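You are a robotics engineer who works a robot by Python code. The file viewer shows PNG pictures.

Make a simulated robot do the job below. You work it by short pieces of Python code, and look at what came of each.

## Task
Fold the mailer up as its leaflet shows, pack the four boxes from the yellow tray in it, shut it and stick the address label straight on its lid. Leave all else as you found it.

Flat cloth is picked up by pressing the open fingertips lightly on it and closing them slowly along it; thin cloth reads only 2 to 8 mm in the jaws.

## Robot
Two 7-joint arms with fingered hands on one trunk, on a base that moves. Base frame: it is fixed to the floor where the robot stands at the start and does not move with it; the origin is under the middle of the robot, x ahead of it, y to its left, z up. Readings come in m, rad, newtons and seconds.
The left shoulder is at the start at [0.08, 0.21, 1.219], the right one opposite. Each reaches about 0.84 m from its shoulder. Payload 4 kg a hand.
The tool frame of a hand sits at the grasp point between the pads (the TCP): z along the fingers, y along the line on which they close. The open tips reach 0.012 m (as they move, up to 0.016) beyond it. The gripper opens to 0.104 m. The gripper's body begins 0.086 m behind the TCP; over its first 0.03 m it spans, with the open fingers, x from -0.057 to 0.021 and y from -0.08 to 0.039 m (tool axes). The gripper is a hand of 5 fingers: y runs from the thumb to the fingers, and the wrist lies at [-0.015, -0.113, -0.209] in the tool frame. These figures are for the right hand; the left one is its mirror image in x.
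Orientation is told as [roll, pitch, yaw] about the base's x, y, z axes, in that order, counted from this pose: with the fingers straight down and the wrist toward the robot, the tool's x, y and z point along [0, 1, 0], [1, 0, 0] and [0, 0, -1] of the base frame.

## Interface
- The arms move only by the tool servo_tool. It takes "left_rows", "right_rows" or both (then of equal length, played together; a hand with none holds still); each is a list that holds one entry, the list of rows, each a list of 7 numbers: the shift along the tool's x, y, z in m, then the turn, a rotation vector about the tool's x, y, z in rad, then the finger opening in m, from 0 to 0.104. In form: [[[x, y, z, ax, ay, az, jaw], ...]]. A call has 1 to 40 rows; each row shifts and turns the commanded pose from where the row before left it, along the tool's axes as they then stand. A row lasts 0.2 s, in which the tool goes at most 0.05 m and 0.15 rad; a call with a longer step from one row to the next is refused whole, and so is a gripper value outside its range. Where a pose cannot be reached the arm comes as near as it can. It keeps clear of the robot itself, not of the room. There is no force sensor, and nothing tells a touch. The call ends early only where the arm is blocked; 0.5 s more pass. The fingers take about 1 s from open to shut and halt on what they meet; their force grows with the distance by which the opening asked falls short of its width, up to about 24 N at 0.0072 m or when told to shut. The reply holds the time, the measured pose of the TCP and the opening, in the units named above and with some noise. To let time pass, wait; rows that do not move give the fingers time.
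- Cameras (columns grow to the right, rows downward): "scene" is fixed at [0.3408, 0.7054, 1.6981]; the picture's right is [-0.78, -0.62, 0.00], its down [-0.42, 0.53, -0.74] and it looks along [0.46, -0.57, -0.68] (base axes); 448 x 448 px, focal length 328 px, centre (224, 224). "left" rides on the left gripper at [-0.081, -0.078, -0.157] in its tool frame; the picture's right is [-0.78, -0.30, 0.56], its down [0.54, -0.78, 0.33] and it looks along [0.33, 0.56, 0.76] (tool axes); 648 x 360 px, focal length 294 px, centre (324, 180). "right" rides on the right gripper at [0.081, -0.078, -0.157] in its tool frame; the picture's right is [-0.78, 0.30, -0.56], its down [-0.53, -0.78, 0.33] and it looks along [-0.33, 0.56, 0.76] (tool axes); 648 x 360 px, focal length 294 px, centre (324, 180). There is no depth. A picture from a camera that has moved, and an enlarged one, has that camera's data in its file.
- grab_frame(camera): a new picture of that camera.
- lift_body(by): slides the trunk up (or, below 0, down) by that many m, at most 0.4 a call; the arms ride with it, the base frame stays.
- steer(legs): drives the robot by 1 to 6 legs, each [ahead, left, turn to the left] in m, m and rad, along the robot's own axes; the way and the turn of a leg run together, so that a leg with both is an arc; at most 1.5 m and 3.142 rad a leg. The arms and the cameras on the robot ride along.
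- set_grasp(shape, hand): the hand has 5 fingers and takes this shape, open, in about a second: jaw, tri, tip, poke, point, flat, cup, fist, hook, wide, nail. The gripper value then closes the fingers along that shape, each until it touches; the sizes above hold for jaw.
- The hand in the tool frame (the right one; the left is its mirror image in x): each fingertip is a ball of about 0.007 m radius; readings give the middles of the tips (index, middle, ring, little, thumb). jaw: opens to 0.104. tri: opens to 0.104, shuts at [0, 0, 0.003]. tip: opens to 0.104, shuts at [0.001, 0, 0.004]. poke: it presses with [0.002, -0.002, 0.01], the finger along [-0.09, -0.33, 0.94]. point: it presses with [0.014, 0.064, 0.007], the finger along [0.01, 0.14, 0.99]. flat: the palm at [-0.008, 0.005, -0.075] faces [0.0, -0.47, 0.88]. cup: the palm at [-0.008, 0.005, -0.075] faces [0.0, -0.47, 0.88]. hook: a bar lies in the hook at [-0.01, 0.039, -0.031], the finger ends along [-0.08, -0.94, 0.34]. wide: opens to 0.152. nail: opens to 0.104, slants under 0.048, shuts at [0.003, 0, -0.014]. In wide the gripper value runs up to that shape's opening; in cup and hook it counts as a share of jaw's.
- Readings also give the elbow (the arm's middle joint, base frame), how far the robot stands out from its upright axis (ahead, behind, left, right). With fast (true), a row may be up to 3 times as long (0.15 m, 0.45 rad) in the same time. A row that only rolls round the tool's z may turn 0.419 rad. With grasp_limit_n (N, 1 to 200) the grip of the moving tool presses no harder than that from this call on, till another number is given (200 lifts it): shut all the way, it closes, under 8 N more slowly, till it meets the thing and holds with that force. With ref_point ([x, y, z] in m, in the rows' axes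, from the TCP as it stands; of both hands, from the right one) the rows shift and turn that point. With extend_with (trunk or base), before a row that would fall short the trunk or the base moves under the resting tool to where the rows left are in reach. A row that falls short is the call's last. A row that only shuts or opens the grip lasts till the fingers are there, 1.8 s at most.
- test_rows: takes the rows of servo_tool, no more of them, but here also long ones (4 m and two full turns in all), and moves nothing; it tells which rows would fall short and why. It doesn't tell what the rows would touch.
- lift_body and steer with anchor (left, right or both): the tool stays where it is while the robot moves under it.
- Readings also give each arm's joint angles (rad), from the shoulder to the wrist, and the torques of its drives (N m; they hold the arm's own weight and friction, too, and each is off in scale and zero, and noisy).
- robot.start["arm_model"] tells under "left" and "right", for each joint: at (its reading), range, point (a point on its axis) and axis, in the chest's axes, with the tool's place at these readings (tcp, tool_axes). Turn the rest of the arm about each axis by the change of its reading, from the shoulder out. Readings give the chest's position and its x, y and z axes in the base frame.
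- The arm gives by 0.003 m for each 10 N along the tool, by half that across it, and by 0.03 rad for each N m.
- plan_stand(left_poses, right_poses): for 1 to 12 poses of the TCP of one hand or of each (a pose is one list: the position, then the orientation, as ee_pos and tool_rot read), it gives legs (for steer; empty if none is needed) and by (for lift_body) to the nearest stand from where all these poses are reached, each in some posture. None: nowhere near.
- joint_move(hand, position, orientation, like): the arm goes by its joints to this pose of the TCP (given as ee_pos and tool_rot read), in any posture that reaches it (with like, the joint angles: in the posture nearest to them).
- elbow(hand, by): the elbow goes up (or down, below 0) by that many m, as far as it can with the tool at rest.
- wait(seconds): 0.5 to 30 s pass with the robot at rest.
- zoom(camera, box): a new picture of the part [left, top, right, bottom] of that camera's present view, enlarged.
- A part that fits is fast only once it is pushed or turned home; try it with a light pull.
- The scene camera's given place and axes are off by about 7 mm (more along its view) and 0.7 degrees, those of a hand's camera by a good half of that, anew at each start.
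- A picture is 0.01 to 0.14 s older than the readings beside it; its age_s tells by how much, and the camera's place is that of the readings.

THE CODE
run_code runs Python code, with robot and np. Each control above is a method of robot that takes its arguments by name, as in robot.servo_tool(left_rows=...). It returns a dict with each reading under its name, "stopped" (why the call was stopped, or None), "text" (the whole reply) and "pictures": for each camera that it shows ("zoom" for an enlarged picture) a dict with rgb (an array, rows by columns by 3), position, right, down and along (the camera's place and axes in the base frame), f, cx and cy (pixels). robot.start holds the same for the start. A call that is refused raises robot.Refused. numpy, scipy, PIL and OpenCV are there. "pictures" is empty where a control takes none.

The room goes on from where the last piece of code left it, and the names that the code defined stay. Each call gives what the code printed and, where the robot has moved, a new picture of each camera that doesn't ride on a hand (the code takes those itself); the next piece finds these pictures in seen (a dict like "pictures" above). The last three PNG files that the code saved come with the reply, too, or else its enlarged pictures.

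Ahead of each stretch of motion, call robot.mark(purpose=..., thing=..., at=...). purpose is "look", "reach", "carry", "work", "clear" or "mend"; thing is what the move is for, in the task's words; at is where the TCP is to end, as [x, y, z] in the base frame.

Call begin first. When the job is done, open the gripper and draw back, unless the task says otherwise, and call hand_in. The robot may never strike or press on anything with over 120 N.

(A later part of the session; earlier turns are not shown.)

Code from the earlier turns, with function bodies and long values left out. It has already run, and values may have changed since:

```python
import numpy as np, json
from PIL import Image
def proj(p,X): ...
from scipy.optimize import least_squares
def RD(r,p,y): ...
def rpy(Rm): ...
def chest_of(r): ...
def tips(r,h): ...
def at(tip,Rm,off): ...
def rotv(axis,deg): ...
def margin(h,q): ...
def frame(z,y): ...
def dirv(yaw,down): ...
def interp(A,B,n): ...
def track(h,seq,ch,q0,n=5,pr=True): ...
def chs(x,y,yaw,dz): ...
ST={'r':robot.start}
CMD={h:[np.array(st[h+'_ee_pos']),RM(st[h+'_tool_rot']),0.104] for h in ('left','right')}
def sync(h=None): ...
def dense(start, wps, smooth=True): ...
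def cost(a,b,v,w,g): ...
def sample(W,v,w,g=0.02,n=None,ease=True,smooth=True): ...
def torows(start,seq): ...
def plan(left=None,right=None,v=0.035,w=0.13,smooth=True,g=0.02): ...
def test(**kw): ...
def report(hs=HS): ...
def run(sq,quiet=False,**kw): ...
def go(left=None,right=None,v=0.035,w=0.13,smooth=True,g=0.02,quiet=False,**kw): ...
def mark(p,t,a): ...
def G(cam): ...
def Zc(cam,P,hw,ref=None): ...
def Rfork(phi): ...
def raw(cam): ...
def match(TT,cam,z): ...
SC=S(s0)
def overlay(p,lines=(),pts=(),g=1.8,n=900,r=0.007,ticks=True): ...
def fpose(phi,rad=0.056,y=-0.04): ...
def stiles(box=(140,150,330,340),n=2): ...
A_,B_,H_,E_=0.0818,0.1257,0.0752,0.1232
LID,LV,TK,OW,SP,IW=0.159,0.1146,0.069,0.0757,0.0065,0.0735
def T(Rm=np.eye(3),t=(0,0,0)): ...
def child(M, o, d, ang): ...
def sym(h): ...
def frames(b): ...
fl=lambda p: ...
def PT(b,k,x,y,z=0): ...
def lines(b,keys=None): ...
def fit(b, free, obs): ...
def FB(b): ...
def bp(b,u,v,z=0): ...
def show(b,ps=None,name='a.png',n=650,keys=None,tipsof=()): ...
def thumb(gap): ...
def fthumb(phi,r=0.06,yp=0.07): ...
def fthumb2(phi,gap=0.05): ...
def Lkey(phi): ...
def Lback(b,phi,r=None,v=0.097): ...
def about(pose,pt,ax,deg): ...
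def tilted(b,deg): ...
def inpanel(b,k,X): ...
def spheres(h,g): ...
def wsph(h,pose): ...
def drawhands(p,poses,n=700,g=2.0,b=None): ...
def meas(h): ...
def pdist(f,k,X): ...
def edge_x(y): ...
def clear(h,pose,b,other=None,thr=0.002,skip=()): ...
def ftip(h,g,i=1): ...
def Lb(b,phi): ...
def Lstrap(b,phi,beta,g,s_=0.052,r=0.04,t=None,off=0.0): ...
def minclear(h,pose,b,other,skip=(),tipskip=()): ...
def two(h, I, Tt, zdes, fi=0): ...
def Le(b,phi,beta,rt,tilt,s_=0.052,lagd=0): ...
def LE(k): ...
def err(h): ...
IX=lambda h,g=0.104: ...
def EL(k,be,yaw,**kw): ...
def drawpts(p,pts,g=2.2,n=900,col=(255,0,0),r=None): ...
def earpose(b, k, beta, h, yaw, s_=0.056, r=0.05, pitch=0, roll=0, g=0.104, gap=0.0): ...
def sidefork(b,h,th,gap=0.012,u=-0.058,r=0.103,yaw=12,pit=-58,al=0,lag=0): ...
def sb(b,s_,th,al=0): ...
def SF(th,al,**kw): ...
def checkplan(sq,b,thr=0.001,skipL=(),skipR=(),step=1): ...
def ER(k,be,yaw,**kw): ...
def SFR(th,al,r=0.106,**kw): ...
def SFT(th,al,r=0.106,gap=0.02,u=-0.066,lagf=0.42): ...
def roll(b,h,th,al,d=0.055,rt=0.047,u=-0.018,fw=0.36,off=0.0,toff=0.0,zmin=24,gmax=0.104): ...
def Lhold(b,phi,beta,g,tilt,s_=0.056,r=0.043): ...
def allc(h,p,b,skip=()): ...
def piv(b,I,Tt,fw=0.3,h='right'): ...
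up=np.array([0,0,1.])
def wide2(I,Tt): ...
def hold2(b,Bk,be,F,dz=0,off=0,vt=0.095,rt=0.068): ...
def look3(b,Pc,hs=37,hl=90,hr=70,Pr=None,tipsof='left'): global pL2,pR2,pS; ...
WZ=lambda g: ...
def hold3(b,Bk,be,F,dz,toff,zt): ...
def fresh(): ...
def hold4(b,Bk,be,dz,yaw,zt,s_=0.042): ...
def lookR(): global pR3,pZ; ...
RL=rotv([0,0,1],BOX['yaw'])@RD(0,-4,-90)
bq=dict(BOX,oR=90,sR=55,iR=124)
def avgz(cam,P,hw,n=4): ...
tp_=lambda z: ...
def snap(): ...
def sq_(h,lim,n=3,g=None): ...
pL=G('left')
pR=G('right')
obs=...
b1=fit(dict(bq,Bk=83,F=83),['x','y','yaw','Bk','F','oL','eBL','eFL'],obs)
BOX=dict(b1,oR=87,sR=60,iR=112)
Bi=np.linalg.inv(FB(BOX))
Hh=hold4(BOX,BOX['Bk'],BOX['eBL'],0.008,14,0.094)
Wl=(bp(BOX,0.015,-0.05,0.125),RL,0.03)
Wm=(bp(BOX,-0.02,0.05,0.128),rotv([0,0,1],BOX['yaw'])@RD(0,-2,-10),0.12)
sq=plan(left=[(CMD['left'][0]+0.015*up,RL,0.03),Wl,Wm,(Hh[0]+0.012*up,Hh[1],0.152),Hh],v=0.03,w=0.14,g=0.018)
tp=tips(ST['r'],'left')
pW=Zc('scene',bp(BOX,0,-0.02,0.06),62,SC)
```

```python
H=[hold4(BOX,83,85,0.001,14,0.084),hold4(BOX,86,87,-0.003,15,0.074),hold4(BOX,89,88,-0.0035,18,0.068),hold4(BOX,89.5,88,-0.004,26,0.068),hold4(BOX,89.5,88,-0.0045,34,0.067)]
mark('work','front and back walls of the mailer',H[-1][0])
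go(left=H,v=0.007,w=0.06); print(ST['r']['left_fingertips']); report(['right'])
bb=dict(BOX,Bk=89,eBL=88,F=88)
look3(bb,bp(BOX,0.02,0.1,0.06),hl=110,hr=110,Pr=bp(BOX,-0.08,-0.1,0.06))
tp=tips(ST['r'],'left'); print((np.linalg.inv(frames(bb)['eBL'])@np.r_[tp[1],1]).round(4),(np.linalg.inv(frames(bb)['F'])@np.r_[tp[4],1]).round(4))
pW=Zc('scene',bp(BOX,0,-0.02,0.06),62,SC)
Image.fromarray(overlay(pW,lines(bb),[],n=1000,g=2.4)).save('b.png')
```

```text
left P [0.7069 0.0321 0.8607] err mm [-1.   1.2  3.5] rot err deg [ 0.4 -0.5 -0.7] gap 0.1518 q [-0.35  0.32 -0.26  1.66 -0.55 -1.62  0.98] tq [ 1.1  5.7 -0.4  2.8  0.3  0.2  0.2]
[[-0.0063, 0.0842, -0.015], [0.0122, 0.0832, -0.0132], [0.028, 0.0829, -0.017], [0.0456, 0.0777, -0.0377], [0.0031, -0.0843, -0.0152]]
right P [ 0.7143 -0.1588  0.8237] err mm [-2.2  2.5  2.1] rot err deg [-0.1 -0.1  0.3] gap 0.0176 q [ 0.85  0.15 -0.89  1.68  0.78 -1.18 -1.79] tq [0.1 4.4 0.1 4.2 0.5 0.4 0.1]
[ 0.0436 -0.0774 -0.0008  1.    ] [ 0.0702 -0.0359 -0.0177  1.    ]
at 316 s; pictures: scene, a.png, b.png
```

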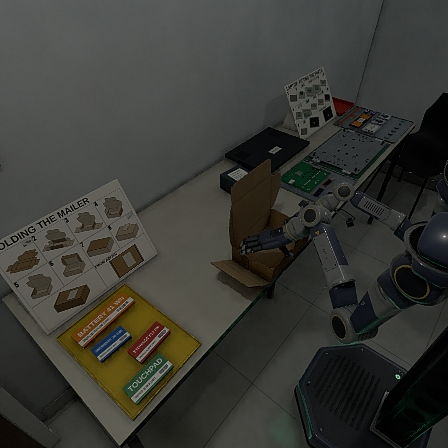

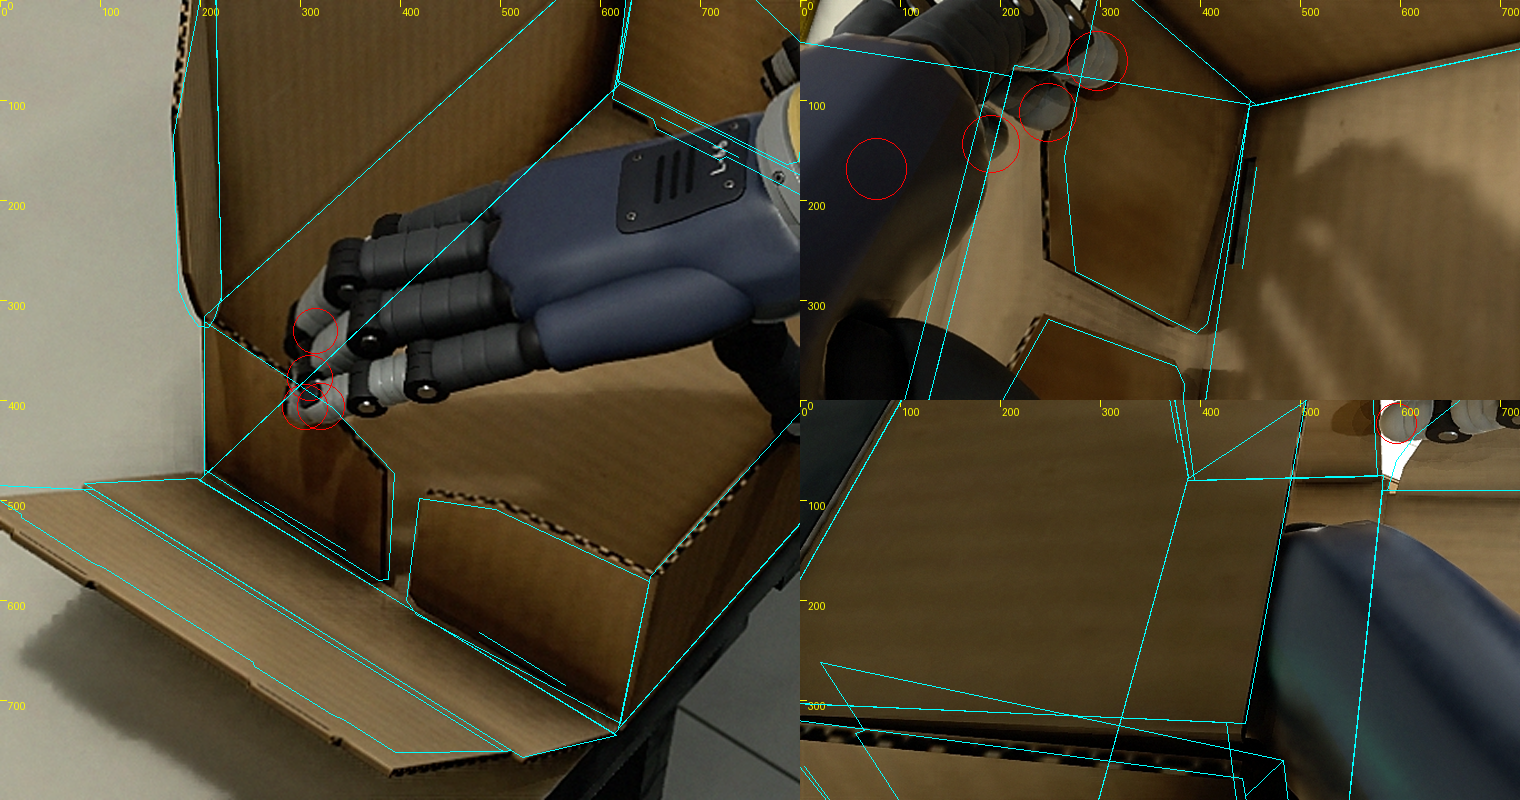

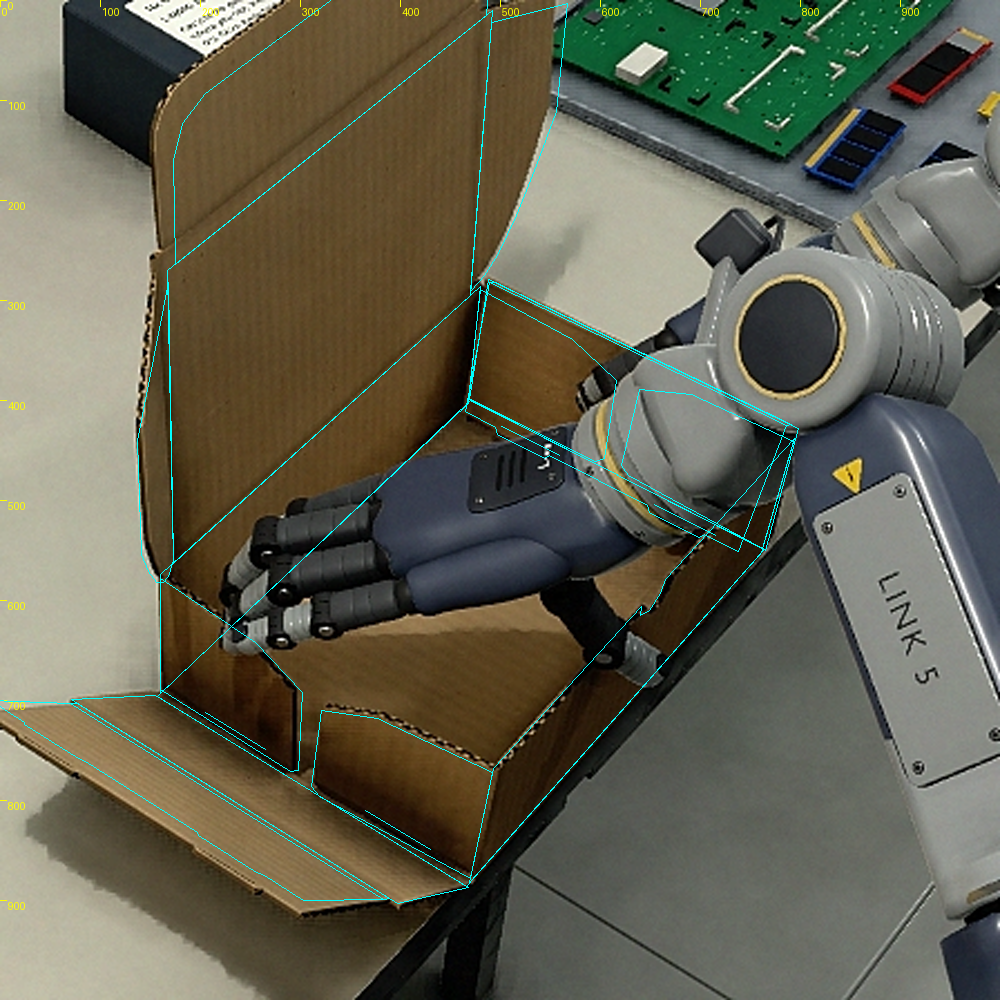

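```python
BOX=dict(BOX,Bk=87.5,F=87,eBL=85,eBR=88,eFR=88)
def RH(roll_,pitch,yaw=90): return rotv([0,0,1],BOX['yaw'])@RD(roll_,pitch,yaw)
def hp(u,v,z,roll_,pitch,g,fi=0,yaw=90):
    Rm=RH(roll_,pitch,yaw); return at(bp(BOX,u,v,z),Rm,ftip('right',g,fi)),Rm,g
def deep(th,s_,i_,roll_=-22,d=0.010,psi=20,g=0.006,u=-0.03,yaw=90):
    b=dict(BOX,oR=th,sR=s_,iR=i_); Tt=(frames(b)['iR']@np.array([d,u,-0.0075,1]))[:3]; Rm=RH(roll_,(th+s_+i_-90)-psi,yaw)
    return (at(Tt,Rm,ftip('right',g,4)),Rm,g),b
ch=chest_of(ST['r'])
for ro in (-15,-22,-30):
    seq=[]
    for st in ((20,15,62),(50,0,35),(75,-10,10),(90,-10,-12),(90,-10,-30)):
        p,b=deep(*st,roll_=ro); seq.append((str(st),p[0],p[1]))
        print(ro,st,p[0].round(3),np.degrees(rpy(p[1])).round(0),clear('right',p,b,(meas('left')[0],meas('left')[1],0.104),thr=0.006))
    track('right',seq,ch,ST['r']['right_joint angles'])
```

```text
-15 (20, 15, 62) [ 0.7   -0.24   0.847] [-15. -13.  89.] sR:ttip 3, iR:ltip -4
-15 (50, 0, 35) [ 0.7   -0.22   0.881] [-15. -25.  89.] sR:ttip 3, iR:ltip -4
-15 (75, -10, 10) [ 0.7   -0.192  0.897] [-15. -35.  89.] sR:ttip 3, iR:ltip -4
-15 (90, -10, -12) [ 0.7   -0.173  0.9  ] [-15. -42.  89.] sR:ttip 4, iR:ltip -4
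-15 (90, -10, -30) [ 0.7   -0.178  0.898] [-15. -60.  89.] sR:ttip 4, iR:ltip -4
(20, 15, 62) 0.000 m0.42(j6) [ 0.881   0.4914 -0.7401  1.3938  1.2256 -1.5834 -1.6645] [ 0.3695 -0.3621  0.9469  0.6585 -0.3965  1.0222]
(50, 0, 35) 0.000 m0.40(j6) [ 0.8629  0.4889 -0.674   1.3676  1.4118 -1.6091 -1.6497] [ 0.3713 -0.3591  0.9462  0.6584 -0.4094  1.0197]
(75, -10, 10) 0.000 m0.40(j6) [ 0.8256  0.4538 -0.6376  1.334   1.546  -1.5868 -1.6596] [ 0.3687 -0.3485  0.9417  0.6584 -0.4031  1.0007]
(90, -10, -12) 0.000 m0.42(j6) [ 0.7923  0.4217 -0.6173  1.286   1.6384 -1.5647 -1.6999] [ 0.3657 -0.3393  0.938   0.6585 -0.395   0.9769]
(90, -10, -30) 0.000 m0.35(j6) [ 0.7397  0.4217 -0.5399  1.0159  1.9095 -1.6548 -1.8744] [ 0.3704 -0.3342  0.9376  0.6584 -0.4129  0.9025]
-22 (20, 15, 62) [ 0.699 -0.24   0.847] [-22. -13.  89.] sR:ttip 3, iR:ltip -5
-22 (50, 0, 35) [ 0.7   -0.22   0.881] [-22. -25.  89.] sR:ttip 3, iR:ltip -5
-22 (75, -10, 10) [ 0.7   -0.192  0.897] [-22. -35.  89.] sR:ttip 3, iR:ltip -5
-22 (90, -10, -12) [ 0.7   -0.173  0.9  ] [-22. -42.  89.] sR:ttip 4, iR:ltip -5
-22 (90, -10, -30) [ 0.7   -0.178  0.898] [-22. -60.  89.] sR:ttip 4, iR:ltip -5
(20, 15, 62) 0.000 m0.48(j6) [ 0.9447  0.3997 -0.7429  1.4793  1.1907 -1.5319 -1.7561] [ 0.3476 -0.3459  0.9363  0.6334 -0.3948  1.0159]
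(50, 0, 35) 0.000 m0.45(j6) [ 0.9277  0.4006 -0.6856  1.4564  1.3824 -1.553  -1.7277] [ 0.3496 -0.3442  0.9361  0.6332 -0.4064  1.0139]
(75, -10, 10) 0.000 m0.46(j6) [ 0.8933  0.3657 -0.6573  1.4244  1.519  -1.5258 -1.7308] [ 0.3466 -0.3341  0.9325  0.6333 -0.3991  0.9953]
(90, -10, -12) 0.000 m0.49(j6) [ 0.8632  0.3333 -0.6428  1.3773  1.6144 -1.5001 -1.7678] [ 0.343  -0.3252  0.9296  0.6334 -0.3904  0.9721]
(90, -10, -30) 0.000 m0.43(j6) [ 0.8183  0.3335 -0.5755  1.1183  1.9046 -1.5794 -1.9276] [ 0.3465 -0.3219  0.9294  0.6333 -0.4071  0.8993]
-30 (20, 15, 62) [ 0.699 -0.24   0.847] [-30. -13.  89.] sR:ttip 3, iR:ltip -7
-30 (50, 0, 35) [ 0.699 -0.22   0.881] [-30. -25.  89.] sR:ttip 3, iR:ltip -7
-30 (75, -10, 10) [ 0.699 -0.192  0.897] [-30. -35.  89.] sR:ttip 3, iR:ltip -7
-30 (90, -10, -12) [ 0.7   -0.173  0.9  ] [-30. -42.  89.] sR:ttip 4, iR:ltip -7
-30 (90, -10, -30) [ 0.7   -0.178  0.898] [-30. -60.  89.] sR:ttip 4, iR:ltip -7
(20, 15, 62) 0.000 m0.53(j6) [ 1.0124  0.2878 -0.7374  1.5569  1.1592 -1.477  -1.8866] [ 0.3244 -0.3216  0.9264  0.6059 -0.3921  1.0051]
(50, 0, 35) 0.000 m0.51(j6) [ 0.9981  0.2928 -0.6933  1.5393  1.353  -1.4944 -1.8392] [ 0.3264 -0.3216  0.9266  0.6058 -0.4015  1.0038]
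(75, -10, 10) 0.000 m0.52(j6) [ 0.968   0.2586 -0.6759  1.5098  1.4904 -1.4631 -1.8329] [ 0.3229 -0.3122  0.9243  0.6058 -0.3925  0.9863]
(90, -10, -12) 0.000 m0.55(j6) [ 0.9423  0.2267 -0.669   1.4636  1.5882 -1.4345 -1.8651] [ 0.3188 -0.3038  0.9224  0.6059 -0.3827  0.9638]
(90, -10, -30) 0.000 m0.50(j6) [ 0.9086  0.2318 -0.617   1.2159  1.8962 -1.5027 -2.0047] [ 0.3217 -0.3033  0.9226  0.6058 -0.3972  0.8937]
at 316 s; pictures: none, as the robot has not moved
```

```python
BU=dict(BOX)
U=[roll(BU,'right',th=87,al=152,d=0.060,rt=0.034,u=-0.016,fw=0.5,toff=0.001),roll(BU,'right',th=86,al=128,d=0.058,rt=0.045,u=-0.018,fw=0.35,toff=0.001),roll(BU,'right',th=82,al=110,d=0.058,rt=0.052,u=-0.02,fw=0.3,toff=0.001)]
U+=[hp(-0.02,-0.088,0.100,-15,-8,0.075),hp(-0.02,-0.094,0.122,-15,8,0.07)]
for p in U: print(p[0].round(3),np.degrees(rpy(p[1])).round(0),round(p[2],3),[(Bi@np.r_[p[0]+p[1]@ftip('right',p[2],i),1])[:3].round(3) for i in (0,4)],clear('right',p,BOX,(meas('left')[0],meas('left')[1],0.104),thr=0.004,skip=('iR','oR','sR')))
mark('mend','right inner wall of the mailer',U[-1][0])
go(right=U,v=0.014,w=0.1,g=0.01,grasp_limit_n=200); report(['left'])
bb=dict(BOX,oR=45,sR=30,iR=75)
pW=Zc('scene',bp(BOX,0,-0.06,0.06),62,SC); pR4=Zc('right',bp(BOX,-0.07,-0.15,0.06),170)
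Image.fromarray(overlay(pW,lines(bb),[],n=1000,g=2.4)).save('a.png'); Image.fromarray(overlay(pR4,lines(bb),[],n=1200,g=2.0)).save('b.png')
```

```text
[ 0.717 -0.153  0.837] [-27.  -0.  84.] 0.036 [array([-0.016, -0.085,  0.03 ]), array([-0.016, -0.138,  0.033])] eFR:ttip 3
[ 0.715 -0.148  0.854] [-19. -10.  85.] 0.051 [array([-0.018, -0.073,  0.053]), array([-0.018, -0.139,  0.044])] 
[ 0.713 -0.151  0.868] [-15. -22.  85.] 0.058 [array([-0.02 , -0.073,  0.076]), array([-0.02 , -0.143,  0.05 ])] 
[ 0.716 -0.176  0.9  ] [-15.  -8.  89.] 0.075 [array([-0.02 , -0.088,  0.1  ]), array([-0.014, -0.178,  0.089])] 
[ 0.716 -0.178  0.934] [-15.   8.  89.] 0.07 [array([-0.02 , -0.094,  0.122]), array([-0.014, -0.179,  0.136])] 
right P [ 0.7137 -0.1751  0.9349] err mm [-2.2  2.6  1.2] rot err deg [-0.1 -0.2  0.3] gap 0.0687 q [ 0.63  0.77 -0.9   1.65  1.02 -1.63 -1.1 ] tq [0.1 9.9 1.9 3.3 0.3 0.8 0. ]
left P [0.7085 0.0323 0.8604] err mm [0.6 1.4 3.2] rot err deg [ 0.4 -0.6 -0.1] gap 0.1517 q [-0.35  0.33 -0.26  1.66 -0.55 -1.62  1.  ] tq [ 1.4  5.2 -0.   3.  -0.1  0.  -0.1]
at 320 s; pictures: scene, a.png, b.png
```

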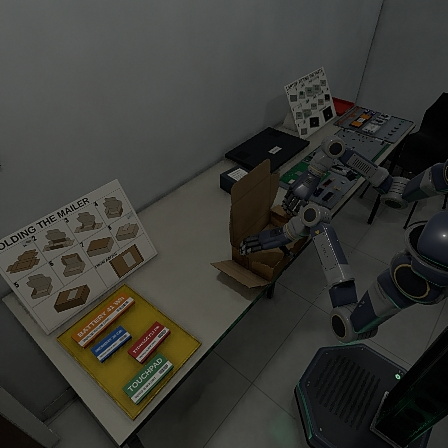

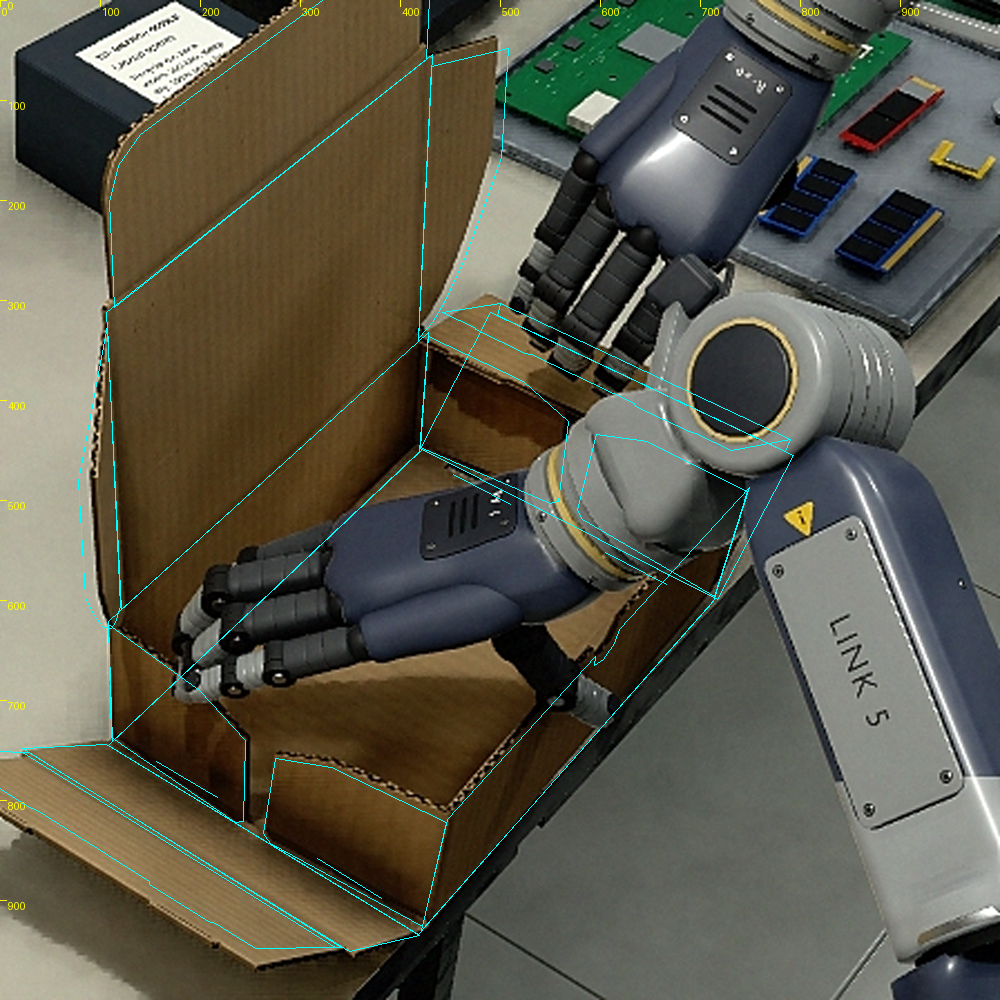

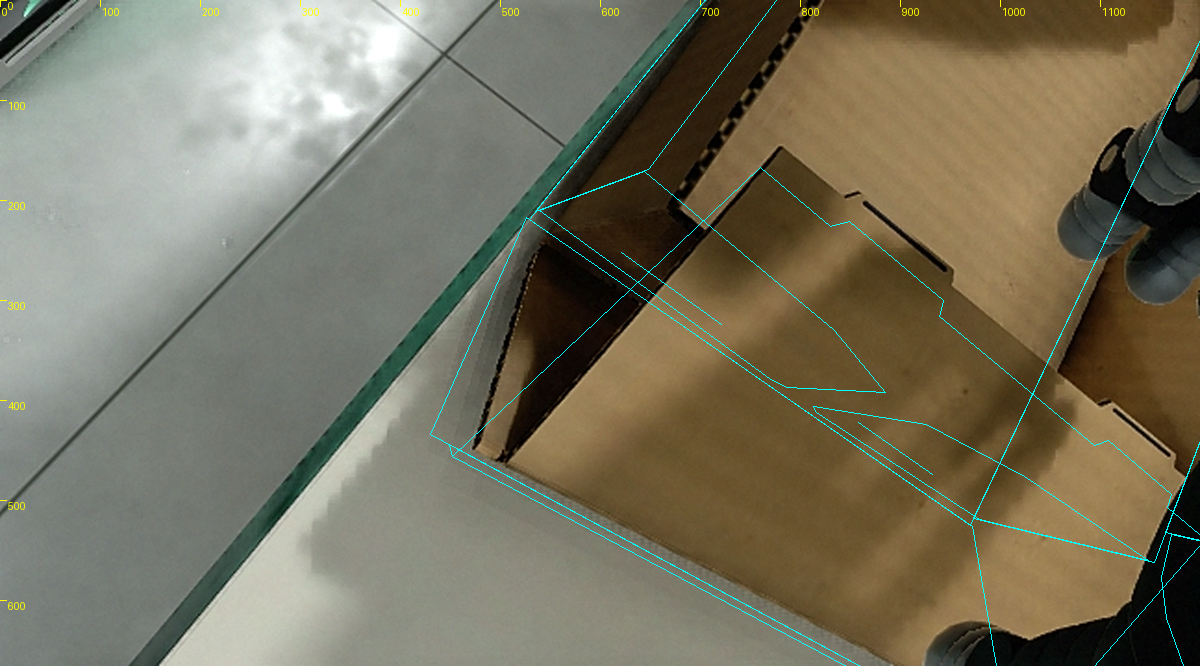

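```python
obs=[(pR4,1200,541,246,'base',-A_,-B_),(pR4,1200,675,205,'F',H_,E_),(pR4,1200,474,450,'oR',OW,-0.0827),(pR4,1200,505,460,'iR',0,-0.079),(pR4,1200,780,148,'iR',IW,-0.0758),(pW,1000,425,335,'iR',IW,0.0758),(pW,1000,492,293,'iR',0,0.079),(pW,1000,421,931,'base',-A_,B_),(pW,1000,449,812,'F',H_,-E_),(pW,1000,108,620,'Bk',H_,E_),(pW,1000,106,303,'lid',LID,LV)]
b1=fit(bb,['x','y','yaw','Bk','F','oR','sR','iR'],obs)
b2=fit(b1,['x','y','F','oR','sR','iR'],obs[:5])
Image.fromarray(overlay(pR4,lines(b2),[],n=1200,g=2.0)).save('b.png')
for b in (b1,b2): print((np.linalg.inv(FB(b))@np.r_[PT(b,'iR',IW,0),1]).round(4),(np.linalg.inv(FB(b))@np.r_[PT(b,'iR',0,0),1]).round(4),PT(b,'iR',IW,-0.02))
```

```text
{'x': 0.735, 'y': -0.0456, 'yaw': 0.2619, 'Bk': 87.1049, 'F': 88.5666, 'oR': 50.8739, 'sR': 25.1366, 'iR': 85.8301} res mm [1.4 2.  1.6 1.5 0.8 1.9 2.2 1.3 1.4 0.9 2.4]
{'x': 0.7365, 'y': -0.0448, 'F': 88.4941, 'oR': 49.1697, 'sR': 47.9663, 'iR': 66.9207} res mm [0.6 0.7 0.2 0.3 0.4]
[-0.     -0.1052  0.0879  1.    ] [-0.    -0.175  0.065  1.   ] [ 0.7155 -0.1509  0.8889]
[ 0.     -0.1037  0.0839  1.    ] [ 0.     -0.1744  0.0637  1.    ] [ 0.7169 -0.1486  0.8849]
at 320 s; pictures: b.png
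```

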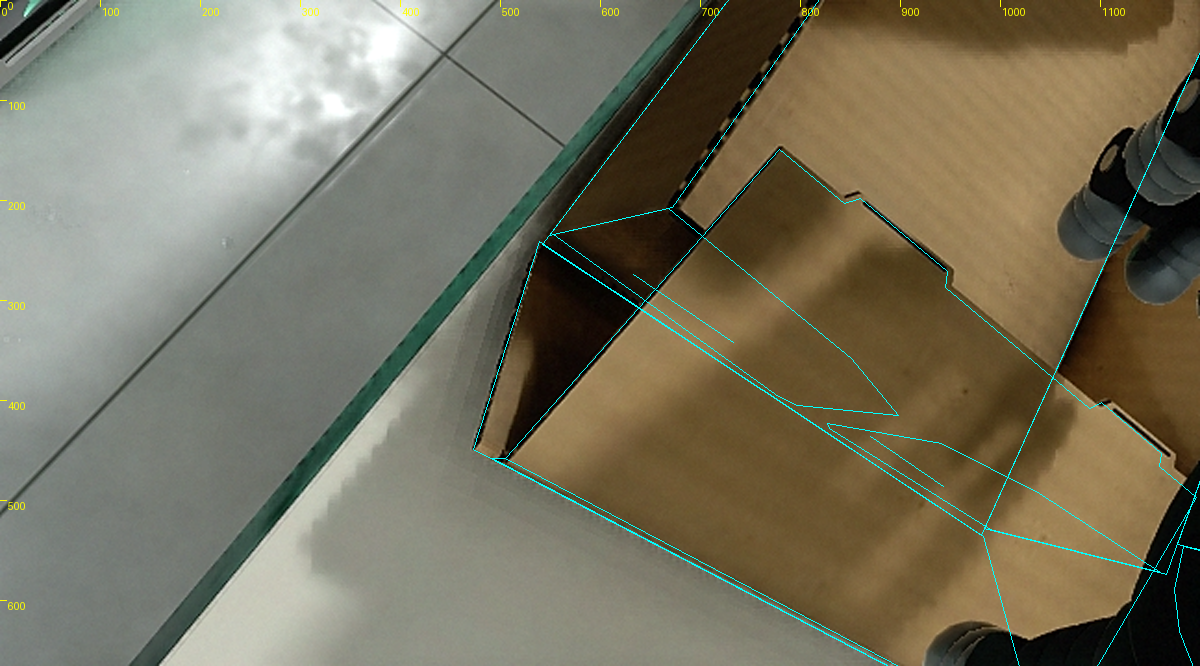

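```python
qa=avgz('right',PT(b2,'sR',0.003,-0.079),30,4)
Image.fromarray(np.vstack([overlay(qa,[],[],n=1100,g=1.0),overlay(qa,lines(b2),[],n=1100,g=1.0)])).save('a.png')
```

```text
at 320 s; pictures: a.png
```

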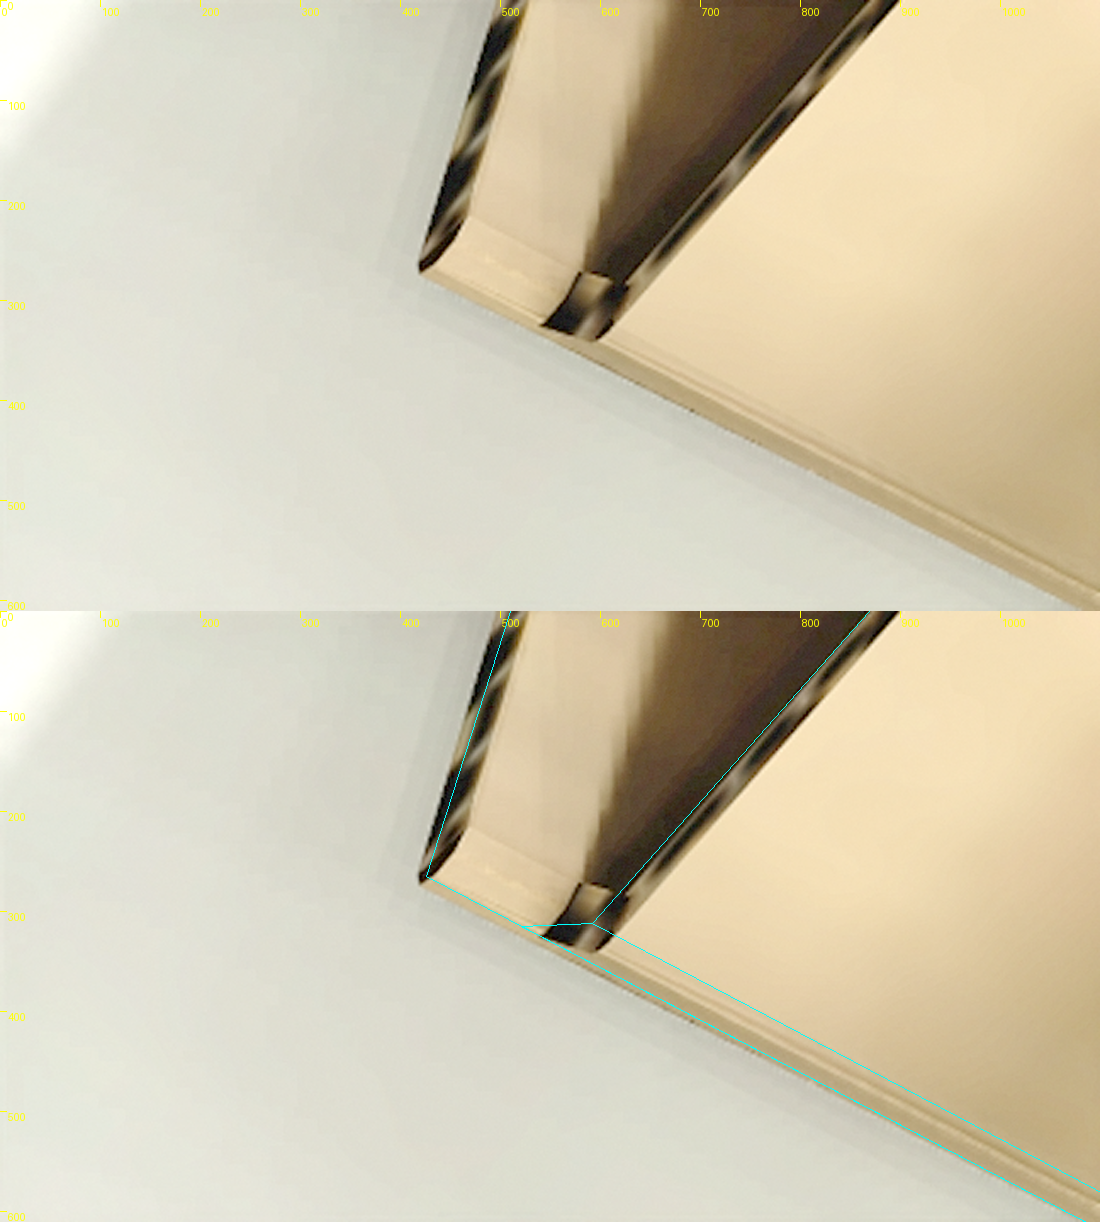

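```python
for s_ in (20,25,30,35,40,48):
    b=dict(b2,sR=s_); a0=proj(qa,PT(b,'sR',0,-0.079))*1100/648; a1=proj(qa,PT(b,'sR',SP,-0.079))*1100/648; print(s_,(a1-a0).round(0))
BOX=dict(b2,x=0.7358,y=-0.0452,yaw=0.26,oR=49.5,sR=36,iR=78,Bk=87.2); Bi=np.linalg.inv(FB(BOX)); B3=FB(BOX)[:3,:3]
print([(Bi@np.r_[t,1])[:3].round(4) for t in tips(ST['r'],'right')])
# quasi-static guess of the flap while its edge is pulled
def chain(th,s_,i_):
    a=np.radians([th,th+s_,th+s_+i_]); r=np.array([-B_,0])+OW*np.array([-np.cos(a[0]),np.sin(a[0])])+SP*np.array([-np.cos(a[1]),np.sin(a[1])]); return r,r+IW*np.array([-np.cos(a[2]),np.sin(a[2])])
def rest_to(tip):
    f=lambda x:np.r_[(chain(*x)[1]-tip)*3000,(x-np.array([49.5,36,78]))*0.1]
    x=least_squares(f,[45,30,70]).x; return x
for tip in ((-0.104,0.085),(-0.12,0.10),(-0.14,0.112),(-0.165,0.12),(-0.19,0.122),(-0.21,0.12)):
    x=rest_to(np.array(tip)); print(tip,x.round(0),'gamma',round(x.sum()),chain(*x)[0].round(3))
```

```text
20 [ 9. 79.]
25 [21. 66.]
30 [32. 51.]
35 [44. 36.]
40 [54. 21.]
48 [71. -3.]
[array([-0.0269, -0.0895,  0.1232]), array([-0.0106, -0.0877,  0.1268]), array([ 0.0051, -0.0867,  0.1343]), array([ 0.0163, -0.0845,  0.1505]), array([-0.0227, -0.1721,  0.1365])]
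(-0.104, 0.085) [50. 36. 78.] gamma 164 [-0.175  0.065]
(-0.12, 0.1) [45. 30. 72.] gamma 147 [-0.181  0.059]
(-0.14, 0.112) [40. 23. 65.] gamma 129 [-0.186  0.055]
(-0.165, 0.12) [37. 15. 57.] gamma 110 [-0.19   0.051]
(-0.19, 0.122) [36.  7. 49.] gamma 92 [-0.192  0.048]
(-0.21, 0.12) [36. -0. 40.] gamma 76 [-0.192  0.049]
at 320 s; pictures: none, as the robot has not moved
```

```python
HK=[hp(-0.02,-0.086,0.100,-6,16,0.055),hp(-0.02,-0.088,0.076,-4,20,0.05),hp(-0.02,-0.105,0.072,-4,20,0.05),hp(-0.02,-0.121,0.087,-4,20,0.05),hp(-0.02,-0.141,0.100,-5,18,0.048),hp(-0.02,-0.160,0.106,-6,15,0.046),hp(-0.02,-0.174,0.106,-8,12,0.044)]
for p in HK: print(p[0].round(3),np.degrees(rpy(p[1])).round(0),round(p[2],3),clear('right',p,BOX,(meas('left')[0],meas('left')[1],0.104),thr=0.004))
test(right=HK)
```

```text
[ 0.722 -0.163  0.914] [-6. 16. 90.] 0.055 
[ 0.722 -0.162  0.892] [-4. 20. 90.] 0.05 
[ 0.722 -0.179  0.888] [-4. 20. 90.] 0.05 iR:rtip -0
[ 0.722 -0.195  0.903] [-4. 20. 90.] 0.05 iR:itip -2
[ 0.722 -0.215  0.914] [-5. 18. 90.] 0.048 
[ 0.722 -0.233  0.919] [-6. 15. 90.] 0.046 
[ 0.722 -0.247  0.917] [-8. 12. 90.] 0.044 
8 rows; every row is in reach
right fingertips at the last pose, as now bent (base frame): [[0.715, -0.205, 0.904], [0.731, -0.204, 0.907], [0.748, -0.202, 0.913], [0.761, -0.198, 0.927], [0.721, -0.287, 0.924]]
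at 320 s; pictures: scene
```

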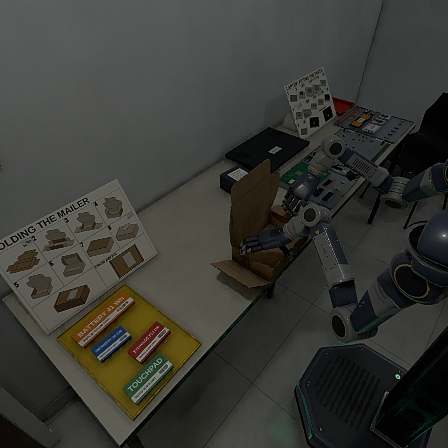

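```python
mark('mend','right inner wall of the mailer',HK[-1][0])
go(right=HK,left=[(CMD['left'][0]-0.0025*up,CMD['left'][1],0.152)],v=0.012,w=0.1,g=0.01)
bb=dict(BOX,oR=36,sR=10,iR=52)
pW=Zc('scene',bp(BOX,0,-0.06,0.06),62,SC); pR4=Zc('right',bp(BOX,-0.07,-0.17,0.07),200)
Image.fromarray(overlay(pW,lines(bb),[],n=1000,g=2.4)).save('a.png'); Image.fromarray(overlay(pR4,lines(bb),[],n=1200,g=2.0)).save('b.png')
print([(Bi@np.r_[t,1])[:3].round(4) for t in tips(ST['r'],'right')])
```

```text
left P [0.7085 0.0326 0.8603] err mm [0.6 1.7 5.6] rot err deg [ 0.4 -0.8 -0.1] gap 0.1518 q [-0.35  0.32 -0.26  1.66 -0.55 -1.62  1.  ] tq [ 1.3  4.9 -0.1  2.1  0.   0.1 -0.1]
right P [ 0.7203 -0.2451  0.9184] err mm [-1.9  1.6  1.2] rot err deg [-0.1 -0.1  0.3] gap 0.0441 q [ 0.7   0.85 -0.89  1.48  1.07 -1.73 -1.22] tq [ 0.2 12.2  2.3  3.   0.3  0.7 -0. ]
[array([-0.022 , -0.1714,  0.1068]), array([-0.0056, -0.1705,  0.109 ]), array([ 0.0106, -0.1702,  0.1145]), array([ 0.0237, -0.1644,  0.128 ]), array([-0.0161, -0.2291,  0.1204])]
at 323 s; pictures: scene, a.png, b.png
```

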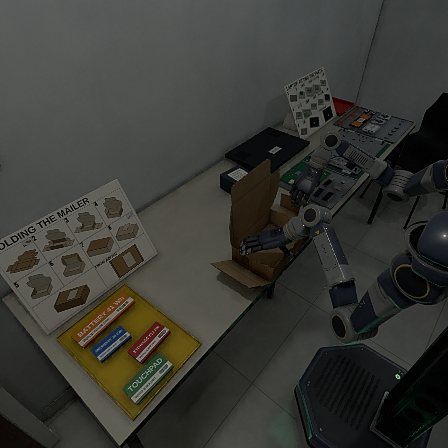

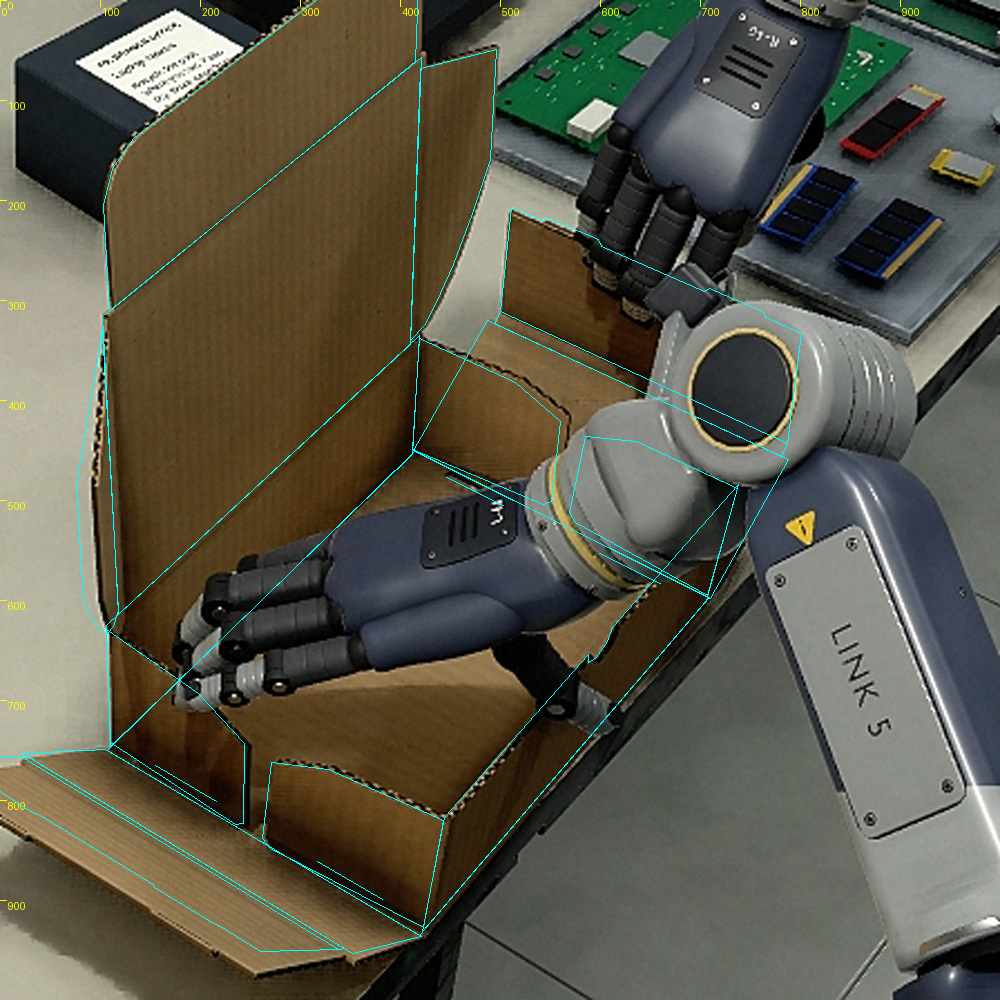

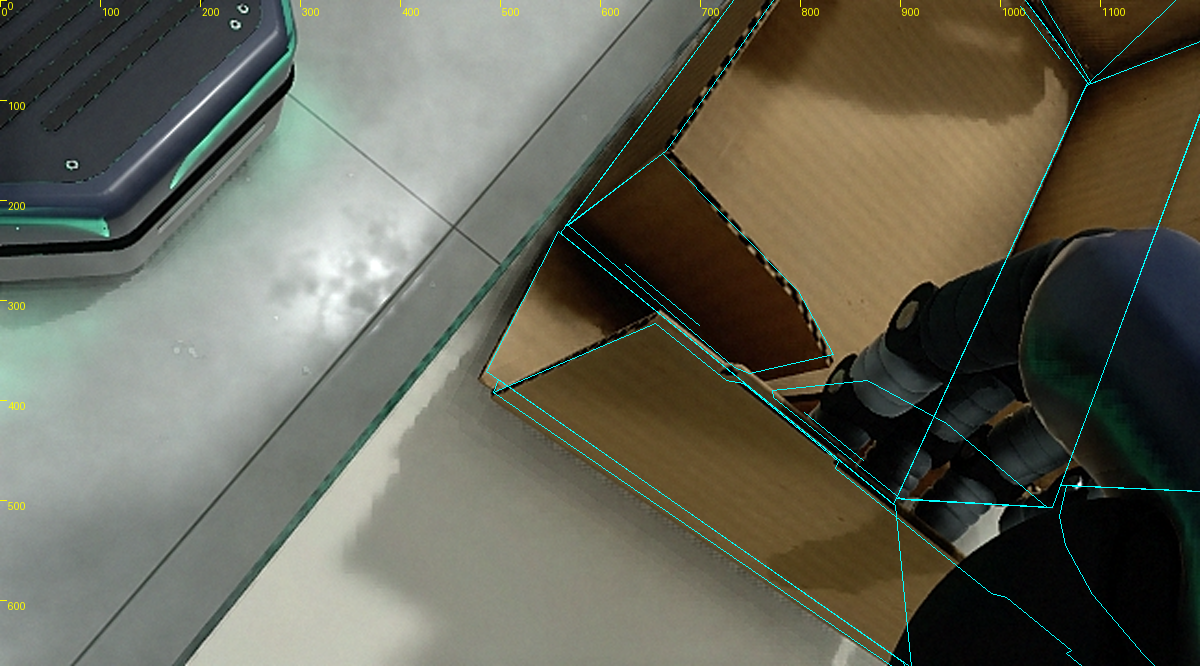

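```python
def onin(b,d,u,off,roll_,pitch,g):
    I=(frames(b)['iR']@np.array([d,u,0.0082+off,1]))[:3]; Rm=RH(roll_,pitch); return at(I,Rm,ftip('right',g,0)),Rm,g
bA=dict(BOX,oR=35,sR=11,iR=53); bB=dict(BOX,oR=33,sR=11,iR=54)
D1=onin(bA,0.047,-0.022,-0.002,-14,-1,0.036); D2=onin(bB,0.028,-0.024,0.0,-19,-11,0.028)
D3,b_=deep(32,11,54,roll_=-22,d=0.012,psi=17,g=0.014,u=-0.022); D3=(D3[0]+np.array([0,-0.003,0]),D3[1],D3[2])
for p in (D1,D2,D3): print(p[0].round(3),np.degrees(rpy(p[1])).round(0),round(p[2],3),clear('right',p,bB,(meas('left')[0],meas('left')[1],0.104),thr=0.004))
mark('mend','right inner wall of the mailer',D3[0])
go(right=[D1,D2,D3],v=0.012,w=0.1,g=0.008,grasp_limit_n=12); report(['left'])
bb=b_
pW=Zc('scene',bp(BOX,0,-0.06,0.06),62,SC); pR4=Zc('right',bp(BOX,-0.07,-0.18,0.07),200)
tp=tips(ST['r'],'right')
Image.fromarray(overlay(pW,lines(bb),[],n=1000,g=2.4)).save('a.png'); Image.fromarray(overlay(pR4,lines(bb),tp[4:],n=1200,g=2.0)).save('b.png')
print([(Bi@np.r_[t,1])[:3].round(4) for t in tp])
```

```text
[ 0.72  -0.249  0.899] [-14.  -1.  90.] 0.036 iR:ltip -2
[ 0.717 -0.249  0.874] [-19. -11.  90.] 0.028 iR:ltip -6
[ 0.714 -0.234  0.864] [-22. -10.  90.] 0.014 iR:ltip -1
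right P [ 0.7119 -0.236   0.8645] err mm [-1.6 -2.3  0.6] rot err deg [-0.2  0.1  0.2] gap 0.0175 q [ 0.91  0.48 -0.8   1.51  1.19 -1.52 -1.67] tq [-2.2  6.8  0.1  4.   1.   0.5  0.2]
left P [0.7085 0.0319 0.86  ] err mm [0.6 1.  5.3] rot err deg [ 0.5 -0.7 -0.2] gap 0.1518 q [-0.35  0.33 -0.26  1.66 -0.55 -1.62  1.  ] tq [ 1.5  4.8 -0.2  2.5  0.1  0.2 -0.1]
[array([-0.0295, -0.1796,  0.0612]), array([-0.0134, -0.1759,  0.0681]), array([ 0.0025, -0.1797,  0.0759]), array([ 0.0108, -0.1761,  0.0933]), array([-0.0245, -0.1971,  0.0612])]
at 325 s; pictures: scene, a.png, b.png
```

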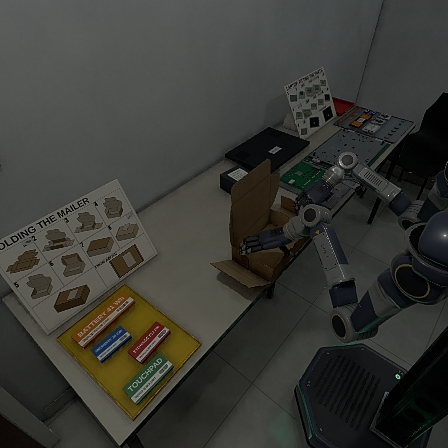

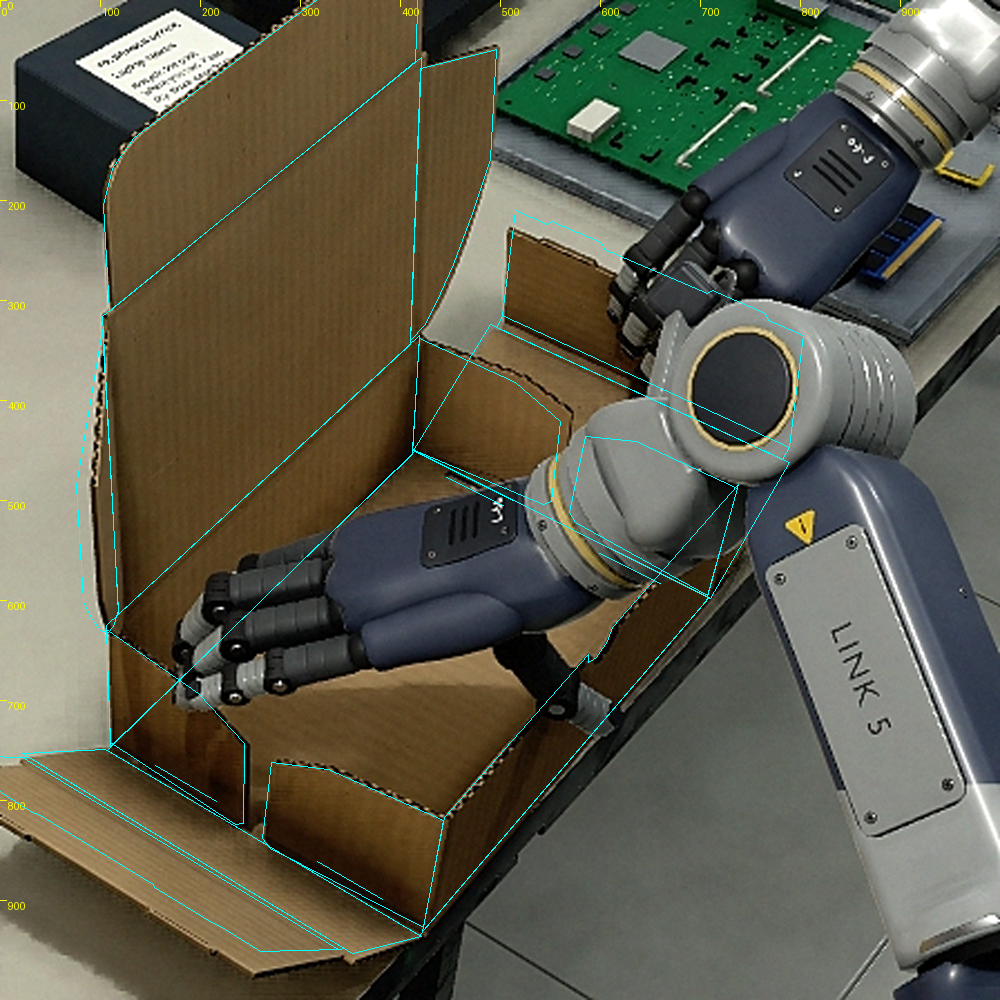

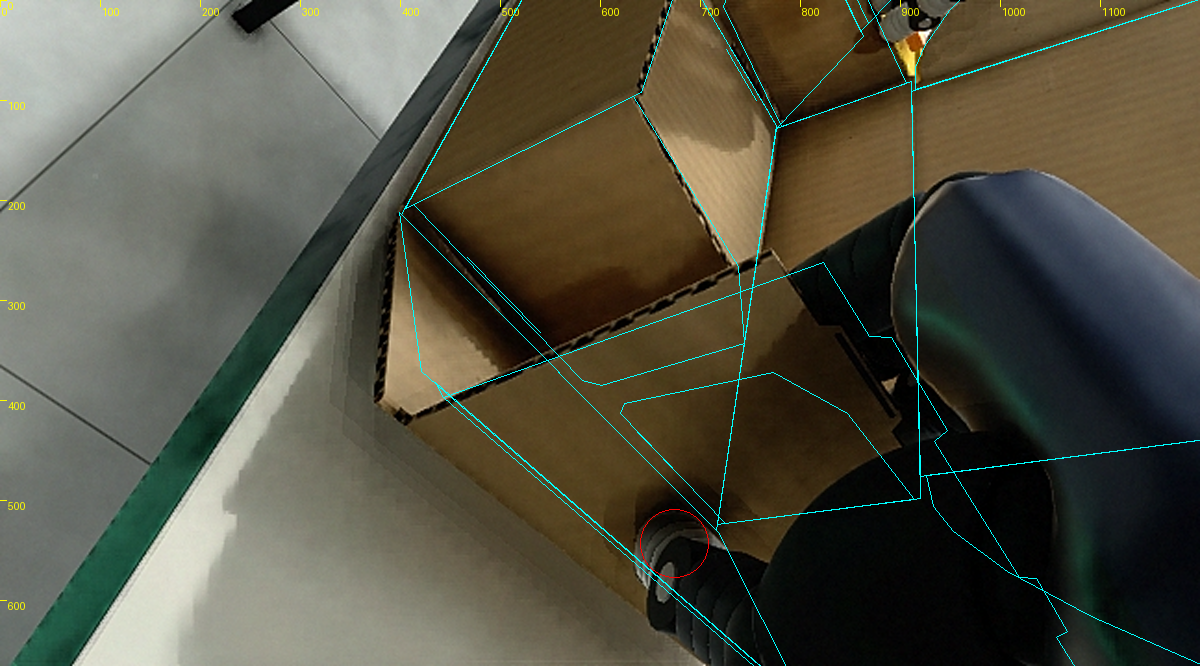

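```python
obs=[(pR4,1200,395,213,'base',-A_,-B_),(pR4,1200,379,400,'oR',OW,-0.0827),(pR4,1200,408,418,'iR',0,-0.079),(pR4,1200,772,254,'iR',IW,-0.0758),(pW,1000,510,229,'iR',IW,0.0758),(pW,1000,505,319,'iR',0,0.079),(pR4,1200,638,96,'F',H_,E_)]
b2=fit(dict(BOX,oR=23,sR=15,iR=62),['x','y','oR','sR','iR'],obs)
print([(np.linalg.inv(frames(b2)['iR'])@np.r_[t,1])[:3].round(4) for t in tp]); print(ST['r']['right_fingertips'])
m=meas('right'); Rel=np.linalg.inv(frames(b2)['iR'])@T(m[1],m[0]); print(Rel.round(3))
```

```text
{'x': 0.735, 'y': -0.0468, 'oR': 25.6757, 'sR': 33.0816, 'iR': 45.4399} res mm [1.  0.2 0.5 0.8 0.2 1.6 0.5]
[array([ 0.0269, -0.0287,  0.0131]), array([ 0.0344, -0.0126,  0.015 ]), array([0.0411, 0.0033, 0.0093]), array([0.0589, 0.0116, 0.0086]), array([ 0.0226, -0.0237, -0.0039])]
[[0.0059, 0.0106, 0.0021], [-0.0113, 0.0153, 0.0024], [-0.0292, 0.0128, 0.0005], [-0.0431, 0.0193, -0.0117], [0.0002, -0.0067, 0.0012]]
[[-0.341  0.407 -0.847  0.026]
 [-0.928 -0.004  0.372 -0.024]
 [ 0.148  0.914  0.379  0.002]
 [ 0.     0.     0.     1.   ]]
at 325 s; pictures: none, as the robot has not moved
```

```python
def bendpose(th,s_,gam,psi,rad=0.001,d=0.026,u=-0.024,roll_=-22):
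    r0,_=chain(th,s_,gam-th-s_); a=np.radians(gam); p=r0+d*np.array([-np.cos(a),np.sin(a)])+rad*np.array([-np.cos(np.radians(th)),np.sin(np.radians(th))])
    return bp(BOX,u,p[0],p[1]),RH(roll_,gam-90-psi),0.0
BOX=dict(BOX,y=-0.046)
BP=[bendpose(45,10,100,19),bendpose(65,0,92,16),bendpose(82,-5,80,15),bendpose(86,-5,62,15),bendpose(86,-5,48,15)]
for p in BP: print(p[0].round(3),np.degrees(rpy(p[1])).round(0),clear('right',(p[0],p[1],0.003),BOX,(meas('left')[0],meas('left')[1],0.104),thr=0.004,skip=('iR','oR','sR')))
mark('mend','right inner wall of the mailer',BP[-1][0])
go(right=BP,v=0.012,w=0.1,g=0.01,grasp_limit_n=200); report(['left']); print(ST['r']['right_fingertips'])
bb=dict(BOX,oR=86,sR=-5,iR=-33)
pW=Zc('scene',bp(BOX,0,-0.06,0.06),62,SC); pR4=Zc('right',bp(BOX,-0.08,-0.14,0.08),170)
tp=tips(ST['r'],'right')
Image.fromarray(overlay(pW,lines(bb),[],n=1000,g=2.4)).save('a.png'); Image.fromarray(overlay(pR4,[],[],n=1200,g=2.0)).save('b.png')
```

```text
[ 0.713 -0.225  0.886] [-22.  -9.  90.] 
[ 0.713 -0.206  0.902] [-22. -14.  90.] 
[ 0.712 -0.188  0.909] [-22. -25.  90.] 
[ 0.712 -0.19   0.907] [-22. -43.  90.] 
[ 0.712 -0.196  0.903] [-22. -57.  90.] 
right P [ 0.7112 -0.1956  0.9037] err mm [-1.3 -0.   0.4] rot err deg [-0.3 -0.1  0.3] gap 0.0076 q [ 0.83  0.4  -0.6   1.11  1.89 -1.59 -1.9 ] tq [ 0.3  8.3  0.8  4.9  1.3 -0.2  0.2]
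left P [0.7088 0.032  0.86  ] err mm [0.9 1.1 5.3] rot err deg [ 0.4 -0.7 -0.3] gap 0.1513 q [-0.35  0.33 -0.26  1.66 -0.55 -1.62  1.  ] tq [ 1.   4.6 -0.5  2.   0.   0.2  0. ]
[[0.0043, 0.0067, 0.0023], [-0.0109, 0.0108, 0.0022], [-0.0272, 0.0124, 0.001], [-0.0431, 0.0181, -0.0117], [0.0, -0.0047, 0.0014]]
at 329 s; pictures: scene, a.png, b.png
```

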